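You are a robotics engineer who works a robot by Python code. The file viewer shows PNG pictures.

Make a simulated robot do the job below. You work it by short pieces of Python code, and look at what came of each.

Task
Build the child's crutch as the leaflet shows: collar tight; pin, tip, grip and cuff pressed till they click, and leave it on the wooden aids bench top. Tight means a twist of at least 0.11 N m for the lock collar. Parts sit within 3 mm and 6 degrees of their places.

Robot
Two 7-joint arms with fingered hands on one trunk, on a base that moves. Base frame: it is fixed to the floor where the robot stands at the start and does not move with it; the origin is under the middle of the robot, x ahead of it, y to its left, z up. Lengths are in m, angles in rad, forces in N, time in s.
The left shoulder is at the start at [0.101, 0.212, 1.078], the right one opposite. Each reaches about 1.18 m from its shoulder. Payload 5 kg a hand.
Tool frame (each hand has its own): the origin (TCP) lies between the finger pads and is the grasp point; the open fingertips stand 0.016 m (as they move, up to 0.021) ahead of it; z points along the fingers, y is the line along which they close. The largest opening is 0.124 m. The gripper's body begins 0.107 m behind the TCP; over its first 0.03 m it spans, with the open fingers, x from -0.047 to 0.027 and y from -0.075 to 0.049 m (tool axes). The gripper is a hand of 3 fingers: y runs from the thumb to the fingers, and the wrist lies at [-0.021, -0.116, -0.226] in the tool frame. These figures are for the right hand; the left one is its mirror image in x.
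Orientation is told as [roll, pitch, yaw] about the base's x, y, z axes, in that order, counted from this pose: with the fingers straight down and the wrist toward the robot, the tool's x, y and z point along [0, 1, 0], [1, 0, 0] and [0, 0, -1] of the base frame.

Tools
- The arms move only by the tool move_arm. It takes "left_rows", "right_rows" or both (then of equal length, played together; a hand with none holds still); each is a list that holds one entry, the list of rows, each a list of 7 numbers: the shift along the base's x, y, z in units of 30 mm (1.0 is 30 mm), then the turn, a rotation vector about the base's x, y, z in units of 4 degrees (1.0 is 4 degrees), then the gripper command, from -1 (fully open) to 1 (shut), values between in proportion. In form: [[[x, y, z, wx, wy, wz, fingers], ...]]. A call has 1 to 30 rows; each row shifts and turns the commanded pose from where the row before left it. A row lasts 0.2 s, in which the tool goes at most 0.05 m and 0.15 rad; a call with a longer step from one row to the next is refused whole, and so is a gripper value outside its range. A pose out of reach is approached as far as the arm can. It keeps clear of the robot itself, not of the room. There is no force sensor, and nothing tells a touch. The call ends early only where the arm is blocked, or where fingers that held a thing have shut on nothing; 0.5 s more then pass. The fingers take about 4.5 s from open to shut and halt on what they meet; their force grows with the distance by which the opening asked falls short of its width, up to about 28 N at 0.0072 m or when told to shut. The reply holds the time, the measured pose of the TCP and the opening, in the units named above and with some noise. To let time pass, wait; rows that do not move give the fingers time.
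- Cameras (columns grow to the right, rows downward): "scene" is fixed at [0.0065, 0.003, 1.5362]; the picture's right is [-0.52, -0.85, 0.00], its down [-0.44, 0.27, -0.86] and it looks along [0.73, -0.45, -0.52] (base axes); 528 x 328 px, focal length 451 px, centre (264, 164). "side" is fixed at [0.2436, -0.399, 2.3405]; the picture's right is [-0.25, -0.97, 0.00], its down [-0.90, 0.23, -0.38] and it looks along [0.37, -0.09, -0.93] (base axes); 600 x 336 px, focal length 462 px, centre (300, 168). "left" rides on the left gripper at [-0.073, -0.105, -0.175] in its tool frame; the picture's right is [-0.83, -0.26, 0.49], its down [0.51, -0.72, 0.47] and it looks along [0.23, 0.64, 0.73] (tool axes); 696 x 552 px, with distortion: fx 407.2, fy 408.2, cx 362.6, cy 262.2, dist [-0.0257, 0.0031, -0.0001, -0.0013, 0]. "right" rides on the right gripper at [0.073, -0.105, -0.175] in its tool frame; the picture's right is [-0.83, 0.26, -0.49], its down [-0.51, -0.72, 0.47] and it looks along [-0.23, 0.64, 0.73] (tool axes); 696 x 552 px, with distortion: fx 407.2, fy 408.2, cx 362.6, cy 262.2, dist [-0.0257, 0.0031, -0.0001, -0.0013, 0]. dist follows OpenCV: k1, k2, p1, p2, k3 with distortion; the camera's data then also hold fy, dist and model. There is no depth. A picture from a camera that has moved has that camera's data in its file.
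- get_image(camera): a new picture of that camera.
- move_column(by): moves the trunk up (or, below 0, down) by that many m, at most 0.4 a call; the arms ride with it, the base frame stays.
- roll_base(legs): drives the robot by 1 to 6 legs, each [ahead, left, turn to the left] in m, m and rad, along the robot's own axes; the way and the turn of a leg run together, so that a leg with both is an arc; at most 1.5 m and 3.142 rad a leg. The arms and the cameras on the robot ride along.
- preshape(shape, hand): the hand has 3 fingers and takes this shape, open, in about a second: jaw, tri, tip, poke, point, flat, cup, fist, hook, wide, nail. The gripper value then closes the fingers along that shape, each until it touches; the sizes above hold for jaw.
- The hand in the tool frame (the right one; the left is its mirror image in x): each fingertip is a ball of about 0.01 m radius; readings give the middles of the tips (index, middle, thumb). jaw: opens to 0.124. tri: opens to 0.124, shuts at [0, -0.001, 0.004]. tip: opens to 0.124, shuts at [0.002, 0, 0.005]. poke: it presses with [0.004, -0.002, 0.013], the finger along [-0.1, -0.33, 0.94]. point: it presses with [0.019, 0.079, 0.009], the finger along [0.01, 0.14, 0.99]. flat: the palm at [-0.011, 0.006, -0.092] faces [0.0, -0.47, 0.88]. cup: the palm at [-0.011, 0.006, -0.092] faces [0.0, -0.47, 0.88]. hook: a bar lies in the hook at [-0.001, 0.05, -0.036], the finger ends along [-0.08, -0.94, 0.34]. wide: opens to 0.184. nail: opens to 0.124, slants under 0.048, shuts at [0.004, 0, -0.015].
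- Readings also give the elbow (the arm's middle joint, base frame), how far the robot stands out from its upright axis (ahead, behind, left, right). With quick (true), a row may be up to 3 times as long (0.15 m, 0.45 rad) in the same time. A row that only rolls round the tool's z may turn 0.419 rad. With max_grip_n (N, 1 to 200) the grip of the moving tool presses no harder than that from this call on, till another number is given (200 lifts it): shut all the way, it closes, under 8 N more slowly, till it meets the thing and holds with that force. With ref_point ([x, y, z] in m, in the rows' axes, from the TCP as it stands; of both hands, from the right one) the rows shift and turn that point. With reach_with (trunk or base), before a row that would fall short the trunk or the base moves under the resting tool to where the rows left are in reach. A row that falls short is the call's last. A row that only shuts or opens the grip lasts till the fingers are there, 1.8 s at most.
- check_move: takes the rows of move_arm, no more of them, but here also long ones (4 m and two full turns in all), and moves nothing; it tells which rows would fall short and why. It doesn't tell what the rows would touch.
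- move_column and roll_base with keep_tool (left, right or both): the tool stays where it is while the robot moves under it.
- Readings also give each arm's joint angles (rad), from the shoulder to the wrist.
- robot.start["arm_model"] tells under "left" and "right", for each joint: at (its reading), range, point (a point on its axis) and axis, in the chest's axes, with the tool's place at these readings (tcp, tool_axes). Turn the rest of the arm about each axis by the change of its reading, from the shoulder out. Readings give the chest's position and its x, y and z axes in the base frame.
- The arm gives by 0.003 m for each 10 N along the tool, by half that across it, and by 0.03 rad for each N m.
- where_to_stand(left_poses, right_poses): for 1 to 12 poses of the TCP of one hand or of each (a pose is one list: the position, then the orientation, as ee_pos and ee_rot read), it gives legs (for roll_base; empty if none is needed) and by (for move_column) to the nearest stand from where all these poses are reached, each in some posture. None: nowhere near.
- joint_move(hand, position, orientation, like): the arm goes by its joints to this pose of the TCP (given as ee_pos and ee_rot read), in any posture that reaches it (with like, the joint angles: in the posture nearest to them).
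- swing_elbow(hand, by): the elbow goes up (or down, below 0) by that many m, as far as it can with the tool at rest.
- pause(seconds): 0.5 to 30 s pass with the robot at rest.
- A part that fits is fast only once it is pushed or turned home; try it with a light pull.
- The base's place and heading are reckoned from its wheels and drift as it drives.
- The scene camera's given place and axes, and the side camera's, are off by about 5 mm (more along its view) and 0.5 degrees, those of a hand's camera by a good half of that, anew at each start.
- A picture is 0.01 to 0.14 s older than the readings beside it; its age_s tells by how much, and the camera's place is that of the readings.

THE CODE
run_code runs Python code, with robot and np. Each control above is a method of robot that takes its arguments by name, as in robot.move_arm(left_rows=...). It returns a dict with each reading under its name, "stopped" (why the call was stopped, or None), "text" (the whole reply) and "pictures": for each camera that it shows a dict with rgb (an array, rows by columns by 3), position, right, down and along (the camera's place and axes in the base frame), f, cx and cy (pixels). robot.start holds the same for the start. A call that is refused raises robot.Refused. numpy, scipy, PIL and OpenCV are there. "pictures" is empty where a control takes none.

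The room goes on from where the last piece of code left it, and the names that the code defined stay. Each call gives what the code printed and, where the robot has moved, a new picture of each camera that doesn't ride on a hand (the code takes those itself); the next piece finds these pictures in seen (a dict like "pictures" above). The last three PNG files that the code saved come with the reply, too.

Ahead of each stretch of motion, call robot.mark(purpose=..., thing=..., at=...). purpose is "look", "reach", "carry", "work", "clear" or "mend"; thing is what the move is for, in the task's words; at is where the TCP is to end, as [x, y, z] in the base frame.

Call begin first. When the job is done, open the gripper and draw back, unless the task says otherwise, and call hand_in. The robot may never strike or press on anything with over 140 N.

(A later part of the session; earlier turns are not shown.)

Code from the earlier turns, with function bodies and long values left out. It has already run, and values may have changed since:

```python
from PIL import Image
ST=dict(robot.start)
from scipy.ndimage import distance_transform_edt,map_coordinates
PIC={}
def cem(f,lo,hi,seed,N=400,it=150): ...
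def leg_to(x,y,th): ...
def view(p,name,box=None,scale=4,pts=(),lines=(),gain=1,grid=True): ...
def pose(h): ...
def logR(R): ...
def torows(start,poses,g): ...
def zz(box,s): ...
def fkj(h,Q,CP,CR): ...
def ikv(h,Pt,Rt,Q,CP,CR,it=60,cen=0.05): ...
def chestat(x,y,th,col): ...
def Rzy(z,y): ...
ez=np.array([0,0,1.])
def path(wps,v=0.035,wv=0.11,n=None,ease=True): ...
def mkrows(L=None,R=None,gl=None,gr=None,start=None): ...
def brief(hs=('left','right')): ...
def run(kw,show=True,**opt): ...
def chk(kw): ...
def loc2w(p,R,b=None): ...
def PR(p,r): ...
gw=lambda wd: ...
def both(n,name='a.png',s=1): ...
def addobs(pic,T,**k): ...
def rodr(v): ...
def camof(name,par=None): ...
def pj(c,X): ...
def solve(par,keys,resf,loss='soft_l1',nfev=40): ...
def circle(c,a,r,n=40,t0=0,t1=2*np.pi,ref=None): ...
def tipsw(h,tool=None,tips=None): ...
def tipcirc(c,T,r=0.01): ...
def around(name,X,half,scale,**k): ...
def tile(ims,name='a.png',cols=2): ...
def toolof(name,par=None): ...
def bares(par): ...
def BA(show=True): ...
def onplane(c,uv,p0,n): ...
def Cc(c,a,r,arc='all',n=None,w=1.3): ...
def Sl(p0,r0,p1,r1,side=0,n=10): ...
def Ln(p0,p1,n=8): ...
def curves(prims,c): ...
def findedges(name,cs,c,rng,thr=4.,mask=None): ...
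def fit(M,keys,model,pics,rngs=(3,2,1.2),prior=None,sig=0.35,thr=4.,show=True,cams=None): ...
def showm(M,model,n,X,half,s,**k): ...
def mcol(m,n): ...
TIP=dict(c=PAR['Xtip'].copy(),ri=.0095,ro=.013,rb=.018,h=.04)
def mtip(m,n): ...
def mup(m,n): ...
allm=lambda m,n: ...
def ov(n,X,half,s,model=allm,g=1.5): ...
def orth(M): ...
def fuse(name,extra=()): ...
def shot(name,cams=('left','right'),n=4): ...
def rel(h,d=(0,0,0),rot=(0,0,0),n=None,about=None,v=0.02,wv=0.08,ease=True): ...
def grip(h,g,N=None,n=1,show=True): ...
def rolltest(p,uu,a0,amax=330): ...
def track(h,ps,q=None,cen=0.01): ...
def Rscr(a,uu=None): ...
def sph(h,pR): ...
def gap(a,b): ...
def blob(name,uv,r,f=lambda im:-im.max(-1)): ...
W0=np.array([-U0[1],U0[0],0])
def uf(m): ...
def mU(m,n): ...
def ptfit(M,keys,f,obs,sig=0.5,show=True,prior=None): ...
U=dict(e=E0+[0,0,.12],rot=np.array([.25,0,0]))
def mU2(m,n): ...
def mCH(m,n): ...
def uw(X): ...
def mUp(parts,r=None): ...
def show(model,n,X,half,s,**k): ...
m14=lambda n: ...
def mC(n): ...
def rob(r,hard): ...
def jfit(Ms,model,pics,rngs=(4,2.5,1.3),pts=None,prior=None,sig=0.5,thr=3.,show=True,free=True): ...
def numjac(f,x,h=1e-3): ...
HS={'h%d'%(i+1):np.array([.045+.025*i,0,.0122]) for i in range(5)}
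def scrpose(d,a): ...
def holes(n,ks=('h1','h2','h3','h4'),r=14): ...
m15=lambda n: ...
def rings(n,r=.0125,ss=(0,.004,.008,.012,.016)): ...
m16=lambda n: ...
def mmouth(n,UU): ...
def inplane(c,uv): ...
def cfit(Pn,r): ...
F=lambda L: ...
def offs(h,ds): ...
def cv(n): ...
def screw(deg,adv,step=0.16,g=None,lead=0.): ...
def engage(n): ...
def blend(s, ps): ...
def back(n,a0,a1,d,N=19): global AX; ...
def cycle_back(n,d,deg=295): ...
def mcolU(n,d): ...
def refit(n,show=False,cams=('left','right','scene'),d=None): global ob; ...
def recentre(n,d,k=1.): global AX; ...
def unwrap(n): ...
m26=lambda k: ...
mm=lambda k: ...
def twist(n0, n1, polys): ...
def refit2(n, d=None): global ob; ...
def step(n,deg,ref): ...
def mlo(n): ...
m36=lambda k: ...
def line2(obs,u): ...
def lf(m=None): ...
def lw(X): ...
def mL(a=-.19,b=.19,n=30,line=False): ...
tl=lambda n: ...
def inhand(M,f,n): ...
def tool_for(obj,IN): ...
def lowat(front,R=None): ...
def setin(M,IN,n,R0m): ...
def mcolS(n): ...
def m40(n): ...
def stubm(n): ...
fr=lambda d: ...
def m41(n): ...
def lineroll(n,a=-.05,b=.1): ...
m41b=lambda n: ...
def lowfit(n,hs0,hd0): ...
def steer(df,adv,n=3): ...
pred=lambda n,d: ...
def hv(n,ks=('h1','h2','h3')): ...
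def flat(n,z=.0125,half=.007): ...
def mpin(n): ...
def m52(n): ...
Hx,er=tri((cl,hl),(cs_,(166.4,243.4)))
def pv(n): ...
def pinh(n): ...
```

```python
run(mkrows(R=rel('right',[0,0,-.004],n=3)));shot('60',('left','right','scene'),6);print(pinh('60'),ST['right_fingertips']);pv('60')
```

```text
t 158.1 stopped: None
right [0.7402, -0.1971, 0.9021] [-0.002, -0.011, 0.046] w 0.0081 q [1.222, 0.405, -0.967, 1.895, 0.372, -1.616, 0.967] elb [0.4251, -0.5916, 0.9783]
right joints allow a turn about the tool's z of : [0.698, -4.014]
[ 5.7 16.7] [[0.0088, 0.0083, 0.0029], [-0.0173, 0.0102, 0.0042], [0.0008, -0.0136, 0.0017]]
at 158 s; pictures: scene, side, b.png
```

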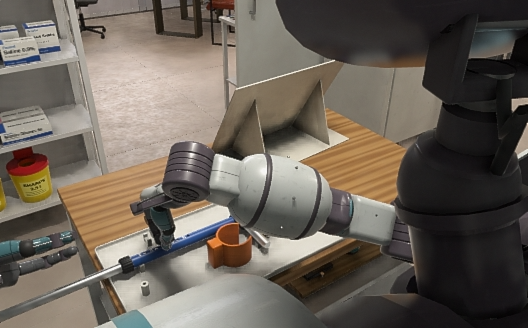

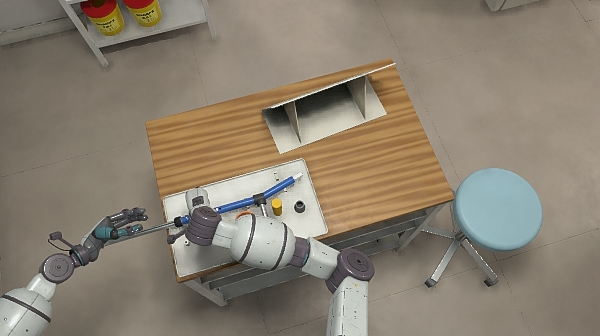

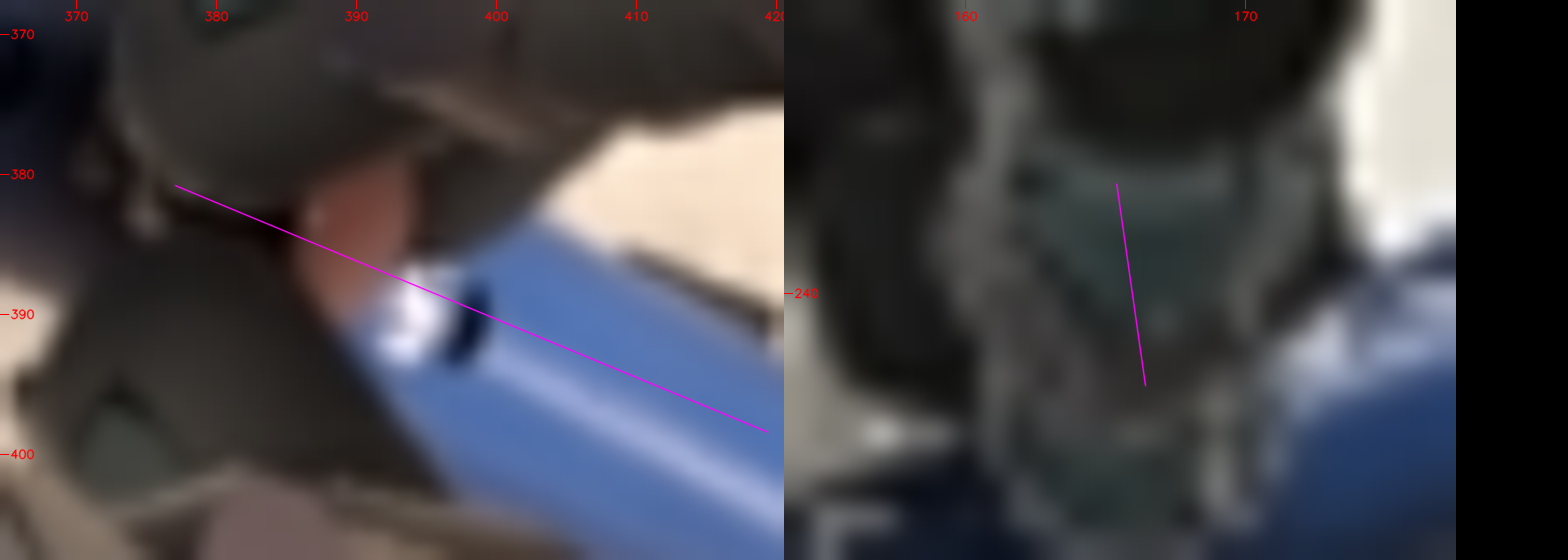

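```python
run(mkrows(R=rel('right',[0,0,.006],n=2)),show=False)
grip('right',gw(.017));run(mkrows(R=rel('right',[0,0,.022],n=3)));shot('61',('left','right','scene'),6)
ob=holes('right61',('h1','h2'),11)
PN=dict(top=.0146,off=np.zeros(2))
def mpn(n):
    e,R=uf(U);c=uw([.095+PN['off'][0],PN['off'][1],.0125+PN['top']]);z=R[:,2]
    return [Cc(c-z*.0004,z,.0072,'all'),Cc(c-z*.0135,z,.0075,'near'),Sl(c-z*.002,.0075,c-z*.011,.0075,n=5)]+mUp('a')
PIC['right61']['occ']=[[(329,385),(333,368),(345,358),(385,356),(385,425),(329,425)]]
jfit([(U,['e']),(PN,['top','off'])],mpn,['left61','right61','scene61'],prior=lambda:PN['off']/.0005,pts=lambda:[('left61',uw(HS['h5']),blob('left61',(398.2,391),3.2),.4),('right61',uw(HS['h1']),ob[0][2],1.5)])
tile([around('left61',(386,382),(25,20),14,gain=1.5),show(mpn,'left61',(386,382),(25,20),14,gain=1.5),show(mpn,'right61',(330,350),(50,40),7,gain=1.5),around('scene61',(166,240),(12,10),28)],'b.png')
```

```text
t 160.3 right width 0.0159 [[0.0094, 0.0167, 0.0054], [-0.0163, 0.0168, 0.0055], [-0.0005, -0.0188, 0.0031]]
t 161.4 stopped: None
right [0.7403, -0.1994, 0.9217] [0.0, -0.002, 0.047] w 0.018 q [1.251, 0.405, -0.96, 1.911, 0.401, -1.649, 0.97] elb [0.4347, -0.5943, 0.9888]
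right joints allow a turn about the tool's z of : [0.524, -4.014]
left61 76/86 0.41 | right61 40/86 0.16 | scene61 73/86 0.39 | pts [0.2 2. ]
  e [ 736.8 -108.2  877.2]+-[0.6 0.7 0.7]  top 16.6+-[0.4]  off [-0.4  0.5]+-[0.4 0.2]  n_left61 [ 0.   0.3 -0.   0.1 -0.1  0.6]  n_right61 [ 0.2  0.1  0.1 -0.1 -0.2  0.4]
at 161 s; pictures: scene, side, b.png
```

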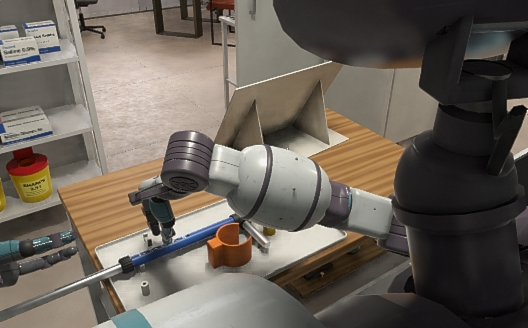

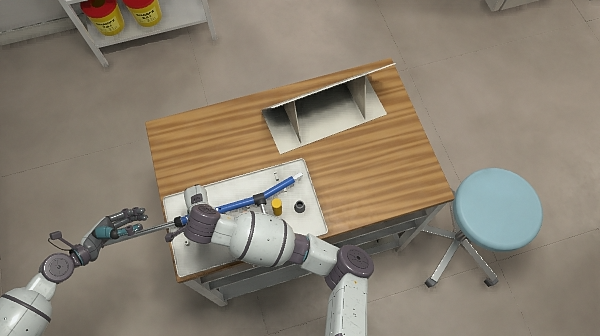

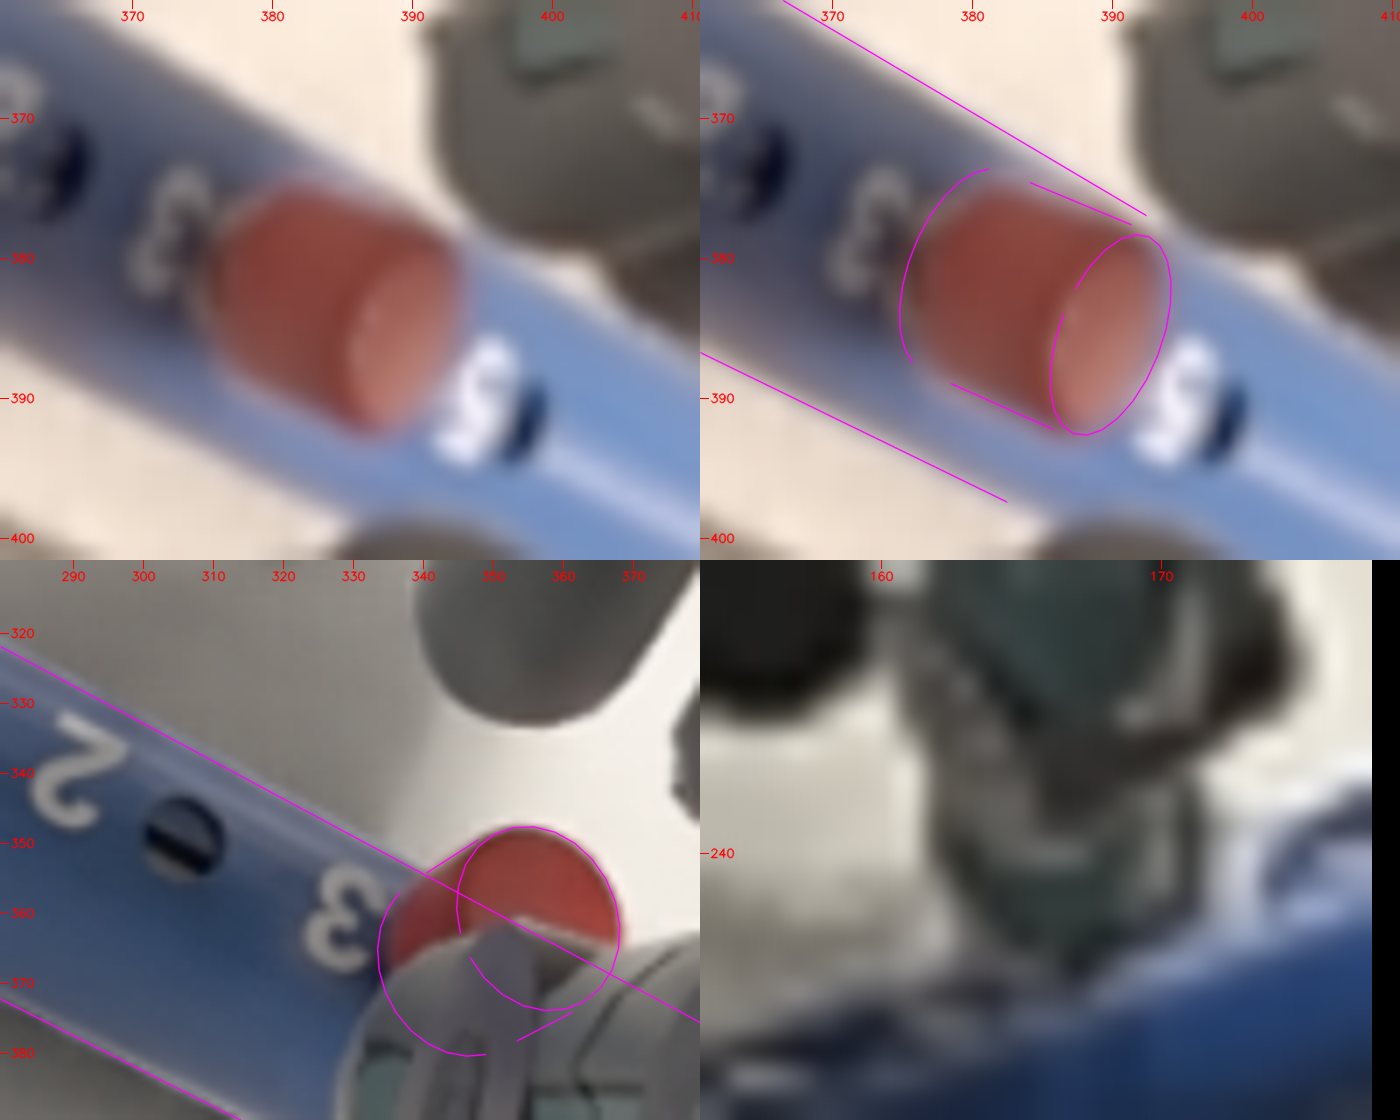

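```python
s=toolof('right61');top=uw([.095,0,.0125+.016]);pt=top-s[1]@np.array([-.0004,-.0198,.013]);print(top,pt,s[0])
robot.mark(purpose='work',thing='pin',at=(pt-ez*.004).tolist())
run(mkrows(R=[((s[0]+pt)/2+ez*.005,s[1]),(pt+ez*.005,s[1]),(pt+ez*.001,s[1]),(pt-ez*.003,s[1]),(pt-ez*.006,s[1]),(pt-ez*.009,s[1])],start={'right':s}));shot('62',('left','right'),6);print(ST['right_fingertips'])
def lv(ns): tile([view(dict(camof('left61'),rgb=PIC['left'+n]['rgb']),None,(362,362,412,402),10,gain=1.6) for n in ns],'b.png',3)
lv(['61','62'])
```

```text
[ 0.7416 -0.2031  0.9055] [ 0.7613 -0.2018  0.9186] [ 0.7406 -0.1986  0.9228]
t 163.1 stopped: None
right [0.7612, -0.2008, 0.9188] [0.005, 0.001, 0.047] w 0.0169 q [1.258, 0.394, -0.946, 1.852, 0.412, -1.611, 0.941] elb [0.4375, -0.5852, 0.9893]
right joints allow a turn about the tool's z of : [0.698, -4.014]
[[0.0094, 0.0175, 0.0056], [-0.0161, 0.0183, 0.0044], [0.0005, -0.0183, 0.0028]]
at 163 s; pictures: scene, side, b.png
```

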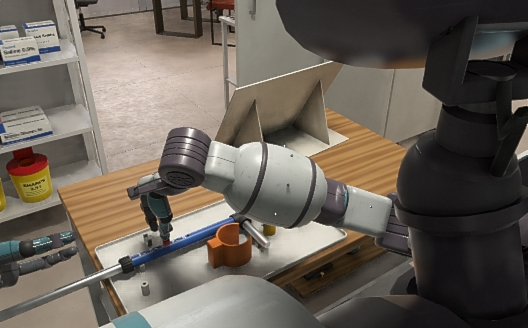

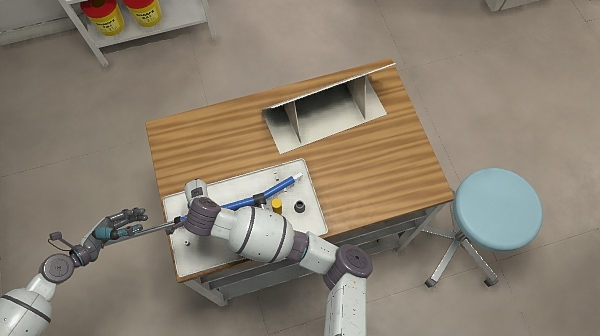

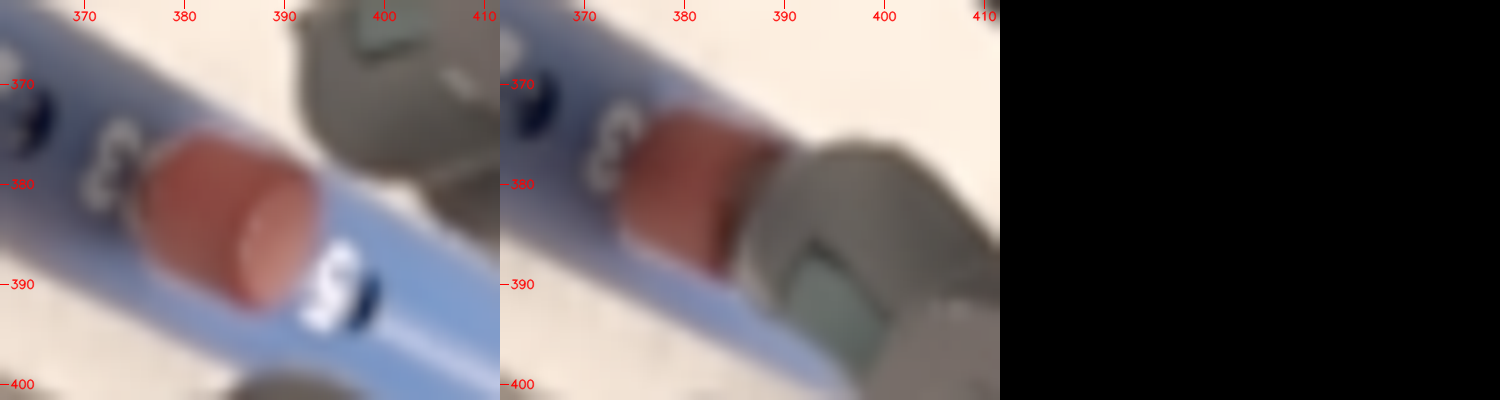

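```python
run(mkrows(R=rel('right',[-.0008,0,-.003],n=2)));shot('63',('left',),6)
robot.mark(purpose='clear',thing='pin',at=(pose('right')[0]+ez*.02).tolist())
run(mkrows(R=rel('right',[0,0,.03],n=3)));shot('64',('left','right','scene'),6)
lv(['62','63','64'])
ob=holes('right64',('h1','h2'),10);PN['top']=.013;PIC['right64']['occ']=PIC['right61']['occ']
def mpn(n):
    e,R=uf(U);c=uw([.095+PN['off'][0],PN['off'][1],.0125+PN['top']]);z=R[:,2]
    return [Cc(c-z*.0004,z,.0072,'all'),Cc(c-z*.012,z,.0075,'near'),Sl(c-z*.002,.0075,c-z*.010,.0075,n=5)]+mUp('a')
jfit([(U,['e']),(PN,['top','off'])],mpn,['left64','right64','scene64'],prior=lambda:PN['off']/[.0005,.002],pts=lambda:[('left64',uw(HS['h5']),blob('left64',(398.2,391),3.2),.4),('right64',uw(HS['h1']),ob[0][2],1.5)])
tile([show(mpn,'left64',(386,382),(25,20),10,gain=1.5),show(mpn,'right64',(320,390),(50,40),5,gain=1.5),show(mpn,'scene64',(166,240),(12,10),20)],'a.png',3)
```

```text
t 163.8 stopped: None
right [0.761, -0.2006, 0.9187] [0.008, 0.003, 0.047] w 0.0169 q [1.257, 0.394, -0.944, 1.85, 0.412, -1.611, 0.941] elb [0.4375, -0.5852, 0.9893]
right joints allow a turn about the tool's z of : [0.698, -4.014]
t 164.9 stopped: None
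right [0.7605, -0.2019, 0.9354] [0.0, -0.001, 0.048] w 0.019 q [1.281, 0.398, -0.942, 1.871, 0.426, -1.641, 0.942] elb [0.4413, -0.5902, 0.997]
right joints allow a turn about the tool's z of : [1.92, -4.014]
left64 74/86 0.25 | right64 64/86 0.26 | scene64 80/86 0.39 | pts [0.2 2.1]
  e [ 737.  -108.4  877. ]+-[0.6 0.7 0.7]  top 12.9+-[0.5]  off [-0.3  0.2]+-[0.4 0.2]  n_left64 [-0.1  0.4  0.1  0.1  0.  -0.3]  n_right64 [ 0.2 -0.2 -0.  -0.2 -0.1  0.9]
at 165 s; pictures: scene, side, b.png, a.png
```

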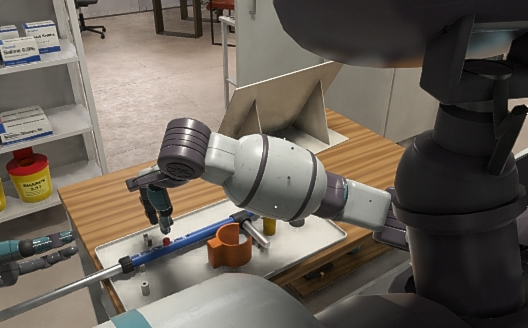

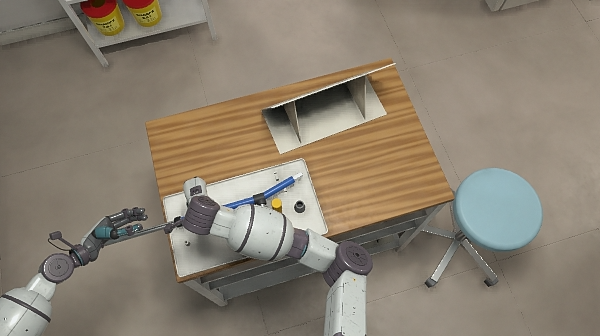

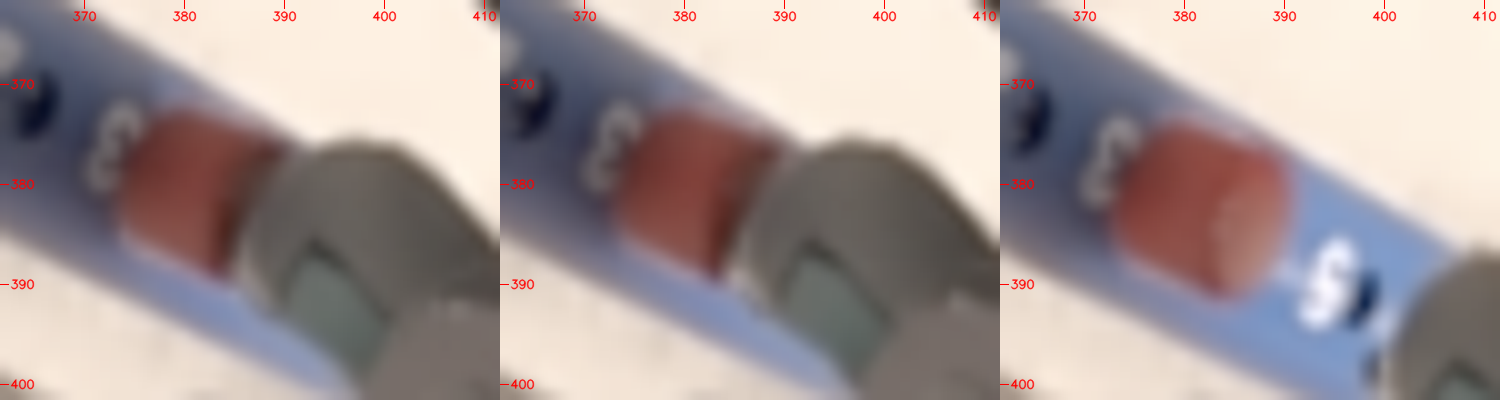

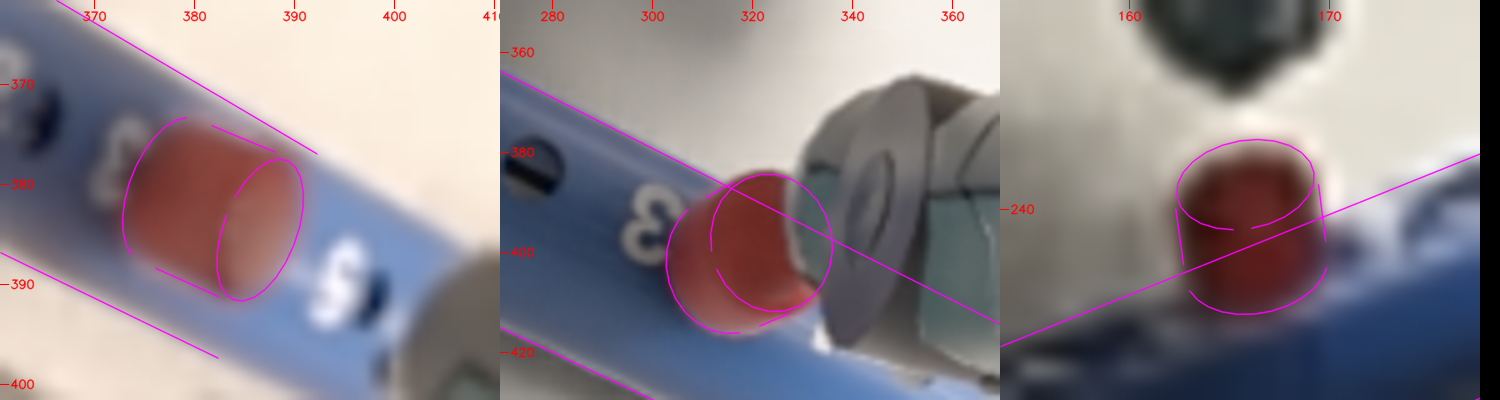

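```python
fit(TIP,list(TIP),mtip,['left6','right6','right0','right1','scene3'],rngs=(2,1.2))
TO=np.array([-.0037,.0008,-.003]);Rt_=Rzy(-ez,W0);ptip=TIP['c']-Rt_@TO
s=toolof('right64');pR=path([s,(s[0]+[-.005,-.06,.055],Rt_),(ptip+[.01,.03,.10],Rt_),(ptip+[0,0,.04],Rt_)],v=.04)
pL=path([pose('left'),(np.array([.70,-.01,1.03]),Rscr(0))],n=len(pR))
for p_,_ in pR: print(p_)
kw=mkrows(pL,pR,gl=gw(.05),gr=gw(.038));assert chk(kw)
robot.mark(purpose='reach',thing='tip',at=ptip.tolist())
run(kw);shot('65',('left','right','scene'));
PIC['right65']['occ']=[[(320,400),(328,385),(345,378),(385,375),(385,450),(320,450)]]
jfit([(TIP,['c'])],lambda n:mtip(TIP,n),['right65','left6','right6','right0','scene3'],rngs=(3,2,1.2));t,R=toolof('right65');print(R.T@(TIP['c']-t))
tile([show(lambda n:mtip(TIP,n),'right65',TIP['c'],60,5,gain=1.4),around('left65',TIP['c']-ez*.02,25,12,gain=1.3)],'b.png')
```

```text
left6 60/60 0.08 | right6 60/60 0.09 | right0 60/60 0.10 | right1 60/60 0.14 | scene3 51/60 0.29
  c [ 692.4 -508.   893.6]+-[0.1 0.  0.1]  ri 10.0+-0.1  ro 13.8+-0.1  rb 18.5+-0.2  h 39.3+-0.4
[ 0.7604 -0.2132  0.9495]
[ 0.7588 -0.2342  0.975 ]
[ 0.7551 -0.268   0.9906]
[ 0.7483 -0.3063  0.9906]
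[ 0.7393 -0.3441  0.9906]
[ 0.7292 -0.3816  0.9906]
[ 0.7184 -0.419   0.9906]
[ 0.7071 -0.4561  0.9906]
[ 0.6972 -0.4878  0.9779]
[ 0.6932 -0.4994  0.9473]
[ 0.6914 -0.5044  0.9306]
every row is in reach
t 167.6 stopped: None
left [0.7, -0.0124, 1.0281] [-0.39, 1.564, 1.231] w 0.0506 q [1.679, 1.203, -1.459, 1.791, 2.299, -0.97, 1.868] elb [0.2878, 0.4253, 1.2181]
right [0.6929, -0.5046, 0.9305] [0.0, -0.001, 0.048] w 0.038 q [0.981, 1.002, -0.621, 2.117, 0.724, -1.351, 0.759] elb [0.2576, -0.8222, 1.0575]
left joints allow a turn about the tool's z of : [4.712, -1.571]
right joints allow a turn about the tool's z of : [1.92, -3.84]
right65 21/60 0.16 | left6 60/60 0.09 | right6 60/60 0.07 | right0 60/60 0.09 | scene3 47/60 0.25
  c [ 692.3 -507.8  893.4]+-[0.5 0.4 0.7]  n_right65 [ 0.5  0.4  0.2  0.  -0.1  0. ]  n_left6 [-0.4 -0.1  0.   0.   0.3 -0.1]  n_right6 [-0.5  0.1 -0.3 -0.2  0.5  0.4]  n_right0 [ 0.2 -0.4 -0.  -0.3 -0.2 -0.3]
[-0.0041 -0.0011  0.0383]
at 168 s; pictures: scene, side, b.png
```

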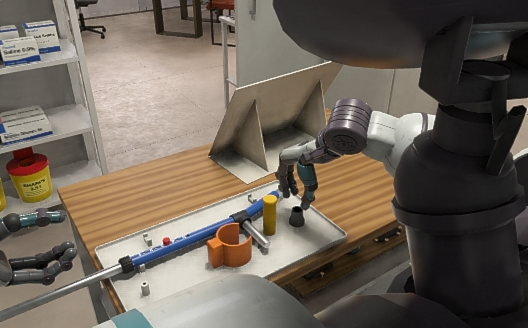

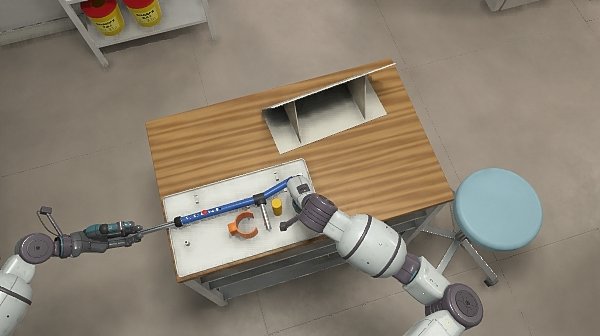

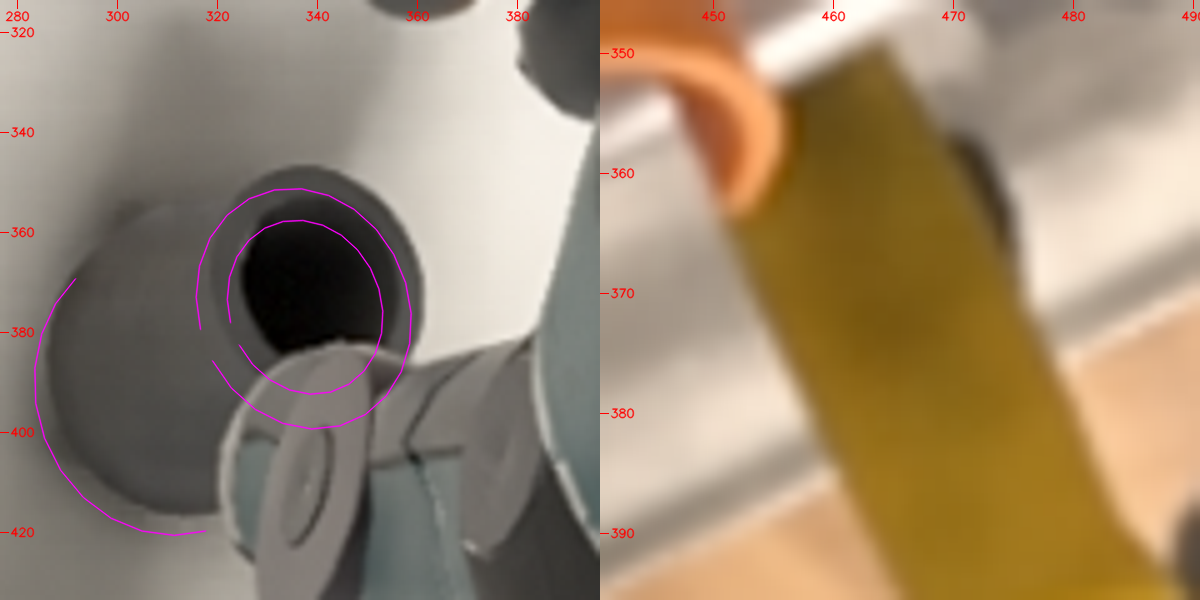

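```python
import inspect
import dis
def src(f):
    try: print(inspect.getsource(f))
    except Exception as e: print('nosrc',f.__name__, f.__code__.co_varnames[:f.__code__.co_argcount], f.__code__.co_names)
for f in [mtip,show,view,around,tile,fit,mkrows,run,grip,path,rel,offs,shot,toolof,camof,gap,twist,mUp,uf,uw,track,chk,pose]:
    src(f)
shot('66',cams=('left','right','scene','side'))
print([k for k in PIC.keys()][-12:])
both('66')
```

```text
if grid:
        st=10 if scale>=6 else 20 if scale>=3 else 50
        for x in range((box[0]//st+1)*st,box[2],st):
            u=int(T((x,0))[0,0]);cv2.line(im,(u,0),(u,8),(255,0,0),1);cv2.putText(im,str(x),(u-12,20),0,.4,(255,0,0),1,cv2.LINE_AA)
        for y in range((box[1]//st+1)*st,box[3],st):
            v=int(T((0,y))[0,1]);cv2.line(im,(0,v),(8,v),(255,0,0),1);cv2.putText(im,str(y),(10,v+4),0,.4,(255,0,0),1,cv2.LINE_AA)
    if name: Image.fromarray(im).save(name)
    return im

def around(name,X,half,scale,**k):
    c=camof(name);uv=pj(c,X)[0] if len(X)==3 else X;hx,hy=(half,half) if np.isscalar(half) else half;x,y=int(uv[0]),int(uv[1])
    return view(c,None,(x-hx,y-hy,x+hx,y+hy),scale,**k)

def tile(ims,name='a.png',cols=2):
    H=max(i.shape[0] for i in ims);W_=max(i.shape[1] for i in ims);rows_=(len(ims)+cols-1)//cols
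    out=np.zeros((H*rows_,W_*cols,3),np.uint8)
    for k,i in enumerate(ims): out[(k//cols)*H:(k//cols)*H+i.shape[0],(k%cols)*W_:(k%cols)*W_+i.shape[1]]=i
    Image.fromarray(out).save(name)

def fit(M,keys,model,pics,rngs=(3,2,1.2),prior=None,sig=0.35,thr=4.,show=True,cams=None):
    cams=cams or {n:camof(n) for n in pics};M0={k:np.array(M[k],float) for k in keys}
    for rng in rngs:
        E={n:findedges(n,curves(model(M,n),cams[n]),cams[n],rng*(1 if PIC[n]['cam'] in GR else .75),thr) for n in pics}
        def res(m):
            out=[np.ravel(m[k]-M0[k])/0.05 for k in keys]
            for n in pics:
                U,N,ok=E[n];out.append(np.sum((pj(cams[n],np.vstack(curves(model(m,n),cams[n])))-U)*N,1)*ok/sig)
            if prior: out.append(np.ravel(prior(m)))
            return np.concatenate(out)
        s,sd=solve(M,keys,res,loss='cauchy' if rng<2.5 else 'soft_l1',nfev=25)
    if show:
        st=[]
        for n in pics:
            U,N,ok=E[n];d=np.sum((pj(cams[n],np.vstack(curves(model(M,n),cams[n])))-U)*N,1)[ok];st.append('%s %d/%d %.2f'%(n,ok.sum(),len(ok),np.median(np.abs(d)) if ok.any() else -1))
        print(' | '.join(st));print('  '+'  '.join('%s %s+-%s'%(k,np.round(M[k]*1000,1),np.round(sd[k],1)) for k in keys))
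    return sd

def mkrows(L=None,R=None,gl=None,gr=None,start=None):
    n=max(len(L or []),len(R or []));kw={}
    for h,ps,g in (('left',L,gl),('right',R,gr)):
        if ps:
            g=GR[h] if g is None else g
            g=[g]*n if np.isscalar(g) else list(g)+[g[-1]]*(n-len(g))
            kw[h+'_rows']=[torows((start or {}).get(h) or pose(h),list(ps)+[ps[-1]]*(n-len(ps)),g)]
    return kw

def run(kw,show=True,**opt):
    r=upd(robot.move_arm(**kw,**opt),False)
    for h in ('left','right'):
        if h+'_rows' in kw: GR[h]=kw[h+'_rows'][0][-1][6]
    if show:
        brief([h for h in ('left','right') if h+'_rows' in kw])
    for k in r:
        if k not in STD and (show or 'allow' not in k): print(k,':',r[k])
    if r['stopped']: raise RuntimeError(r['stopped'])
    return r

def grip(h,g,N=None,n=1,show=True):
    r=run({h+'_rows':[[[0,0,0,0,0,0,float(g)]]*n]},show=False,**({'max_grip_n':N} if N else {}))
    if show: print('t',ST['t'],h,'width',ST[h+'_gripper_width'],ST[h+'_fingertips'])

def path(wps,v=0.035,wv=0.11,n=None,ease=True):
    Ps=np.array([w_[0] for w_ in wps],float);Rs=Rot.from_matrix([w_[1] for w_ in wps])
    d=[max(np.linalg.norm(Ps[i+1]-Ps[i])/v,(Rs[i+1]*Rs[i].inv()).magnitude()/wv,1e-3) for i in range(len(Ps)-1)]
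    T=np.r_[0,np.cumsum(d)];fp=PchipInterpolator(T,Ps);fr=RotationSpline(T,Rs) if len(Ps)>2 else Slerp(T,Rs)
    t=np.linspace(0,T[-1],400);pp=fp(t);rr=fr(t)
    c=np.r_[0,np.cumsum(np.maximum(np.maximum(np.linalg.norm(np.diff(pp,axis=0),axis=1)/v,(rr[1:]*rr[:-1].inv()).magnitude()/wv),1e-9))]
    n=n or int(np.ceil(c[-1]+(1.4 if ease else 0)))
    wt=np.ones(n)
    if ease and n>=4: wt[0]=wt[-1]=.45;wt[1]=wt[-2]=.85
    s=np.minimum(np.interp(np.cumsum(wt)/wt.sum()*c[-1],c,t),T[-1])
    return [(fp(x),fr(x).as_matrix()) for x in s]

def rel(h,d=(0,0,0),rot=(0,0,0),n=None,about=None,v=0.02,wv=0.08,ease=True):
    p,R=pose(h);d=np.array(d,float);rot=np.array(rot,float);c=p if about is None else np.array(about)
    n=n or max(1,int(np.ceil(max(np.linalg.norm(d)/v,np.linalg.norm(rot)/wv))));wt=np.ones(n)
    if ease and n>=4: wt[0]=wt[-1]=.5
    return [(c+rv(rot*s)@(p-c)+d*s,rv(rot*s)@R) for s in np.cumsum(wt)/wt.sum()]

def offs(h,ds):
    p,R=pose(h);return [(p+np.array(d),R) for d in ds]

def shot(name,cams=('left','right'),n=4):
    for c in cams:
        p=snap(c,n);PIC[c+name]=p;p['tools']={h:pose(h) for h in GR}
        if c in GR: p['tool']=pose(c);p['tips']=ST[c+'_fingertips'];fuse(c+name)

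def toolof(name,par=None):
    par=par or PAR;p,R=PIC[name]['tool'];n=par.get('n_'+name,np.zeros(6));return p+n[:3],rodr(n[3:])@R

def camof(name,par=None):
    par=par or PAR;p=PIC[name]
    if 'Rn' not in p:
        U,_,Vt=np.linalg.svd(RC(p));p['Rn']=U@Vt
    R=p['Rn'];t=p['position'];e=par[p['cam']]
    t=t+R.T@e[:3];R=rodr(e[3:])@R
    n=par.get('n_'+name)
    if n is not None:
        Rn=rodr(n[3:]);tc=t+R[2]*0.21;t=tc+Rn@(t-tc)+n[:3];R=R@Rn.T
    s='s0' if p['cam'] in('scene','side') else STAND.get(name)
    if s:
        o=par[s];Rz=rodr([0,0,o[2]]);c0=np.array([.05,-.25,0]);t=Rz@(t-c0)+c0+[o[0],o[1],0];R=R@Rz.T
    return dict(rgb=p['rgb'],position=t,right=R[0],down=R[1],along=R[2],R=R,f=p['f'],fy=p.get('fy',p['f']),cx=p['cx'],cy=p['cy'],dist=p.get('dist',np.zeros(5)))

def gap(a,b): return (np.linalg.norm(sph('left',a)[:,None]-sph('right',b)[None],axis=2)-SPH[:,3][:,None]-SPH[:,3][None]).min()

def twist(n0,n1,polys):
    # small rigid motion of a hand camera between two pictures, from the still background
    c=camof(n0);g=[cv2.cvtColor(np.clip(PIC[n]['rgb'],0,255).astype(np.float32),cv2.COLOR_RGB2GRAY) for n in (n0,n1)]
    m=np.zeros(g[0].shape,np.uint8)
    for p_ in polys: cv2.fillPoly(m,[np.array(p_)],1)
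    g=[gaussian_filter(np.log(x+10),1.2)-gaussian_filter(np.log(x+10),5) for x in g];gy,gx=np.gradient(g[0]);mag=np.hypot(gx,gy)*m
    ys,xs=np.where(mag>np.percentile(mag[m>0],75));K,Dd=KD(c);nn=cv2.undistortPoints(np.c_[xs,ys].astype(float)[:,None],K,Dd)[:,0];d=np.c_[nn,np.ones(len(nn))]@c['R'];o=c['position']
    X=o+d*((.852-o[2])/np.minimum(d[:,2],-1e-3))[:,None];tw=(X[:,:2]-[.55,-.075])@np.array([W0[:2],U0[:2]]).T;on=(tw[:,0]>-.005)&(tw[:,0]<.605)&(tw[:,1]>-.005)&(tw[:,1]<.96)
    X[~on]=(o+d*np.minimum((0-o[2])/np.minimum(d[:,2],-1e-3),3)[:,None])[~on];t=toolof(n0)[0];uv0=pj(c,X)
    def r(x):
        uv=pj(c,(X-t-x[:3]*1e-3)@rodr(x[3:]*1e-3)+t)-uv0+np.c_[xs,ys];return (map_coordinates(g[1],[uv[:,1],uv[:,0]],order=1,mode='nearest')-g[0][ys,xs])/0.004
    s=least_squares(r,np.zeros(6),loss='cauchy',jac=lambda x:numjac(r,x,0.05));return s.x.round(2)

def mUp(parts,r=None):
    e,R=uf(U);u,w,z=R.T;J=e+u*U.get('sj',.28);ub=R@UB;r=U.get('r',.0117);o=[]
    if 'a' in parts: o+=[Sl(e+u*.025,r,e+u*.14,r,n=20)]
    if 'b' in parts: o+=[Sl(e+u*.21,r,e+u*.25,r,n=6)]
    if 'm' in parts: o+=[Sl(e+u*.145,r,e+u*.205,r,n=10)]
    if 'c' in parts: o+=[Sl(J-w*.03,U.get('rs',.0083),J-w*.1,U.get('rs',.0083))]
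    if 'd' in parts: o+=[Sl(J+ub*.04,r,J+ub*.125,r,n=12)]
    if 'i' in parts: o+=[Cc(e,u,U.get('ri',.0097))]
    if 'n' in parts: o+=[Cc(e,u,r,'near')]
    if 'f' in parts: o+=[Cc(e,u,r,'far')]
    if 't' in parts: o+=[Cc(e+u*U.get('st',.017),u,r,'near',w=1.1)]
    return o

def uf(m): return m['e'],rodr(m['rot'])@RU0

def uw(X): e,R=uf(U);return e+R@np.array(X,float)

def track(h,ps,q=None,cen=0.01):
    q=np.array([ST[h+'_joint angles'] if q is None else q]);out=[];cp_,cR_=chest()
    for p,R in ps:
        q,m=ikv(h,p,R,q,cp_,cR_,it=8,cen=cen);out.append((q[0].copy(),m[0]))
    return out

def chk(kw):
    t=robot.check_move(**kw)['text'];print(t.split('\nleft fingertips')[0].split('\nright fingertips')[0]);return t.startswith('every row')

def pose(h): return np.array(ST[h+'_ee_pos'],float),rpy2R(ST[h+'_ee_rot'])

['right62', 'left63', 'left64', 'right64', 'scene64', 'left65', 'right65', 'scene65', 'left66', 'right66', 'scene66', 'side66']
at 168 s; pictures: a.png
```

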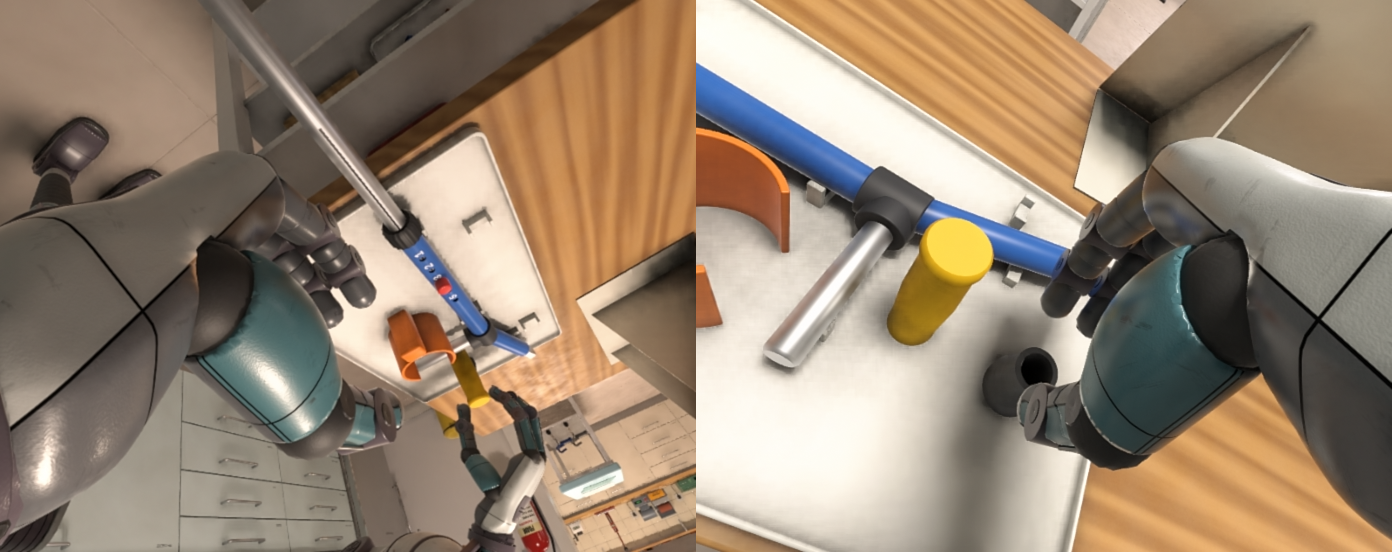

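```python
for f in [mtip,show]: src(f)
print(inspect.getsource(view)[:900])
Image.fromarray(np.clip(PIC['scene66']['rgb'],0,255).astype(np.uint8)).resize((1584,984),Image.LANCZOS).save('s.png')
Image.fromarray(np.clip(PIC['side66']['rgb'],0,255).astype(np.uint8)).resize((1500,840),Image.LANCZOS).save('t.png')
tile([show(lambda n:mtip(TIP,n) if False else None,'right66',TIP['c'],60,7) if False else around('right66',TIP['c'],55,7,gain=2.0)],cols=1)
```

```text
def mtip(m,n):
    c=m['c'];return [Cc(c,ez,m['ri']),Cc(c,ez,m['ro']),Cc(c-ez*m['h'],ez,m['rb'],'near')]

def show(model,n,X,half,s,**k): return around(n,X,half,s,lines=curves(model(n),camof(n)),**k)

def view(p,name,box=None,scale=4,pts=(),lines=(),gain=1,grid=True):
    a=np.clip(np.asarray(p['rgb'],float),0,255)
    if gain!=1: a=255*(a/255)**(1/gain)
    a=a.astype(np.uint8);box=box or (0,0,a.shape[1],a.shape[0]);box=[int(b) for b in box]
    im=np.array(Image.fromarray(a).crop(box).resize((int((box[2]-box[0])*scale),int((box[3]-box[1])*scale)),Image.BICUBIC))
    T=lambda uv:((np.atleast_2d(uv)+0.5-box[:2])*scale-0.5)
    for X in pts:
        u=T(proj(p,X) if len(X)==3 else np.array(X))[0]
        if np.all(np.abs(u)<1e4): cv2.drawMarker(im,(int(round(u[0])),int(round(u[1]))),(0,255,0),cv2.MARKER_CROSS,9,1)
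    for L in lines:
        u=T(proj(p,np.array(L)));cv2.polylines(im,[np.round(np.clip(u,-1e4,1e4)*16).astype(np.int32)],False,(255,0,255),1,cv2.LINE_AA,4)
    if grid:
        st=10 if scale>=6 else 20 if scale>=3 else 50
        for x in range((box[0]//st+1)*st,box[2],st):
at 168 s; pictures: s.png, t.png, a.png
```

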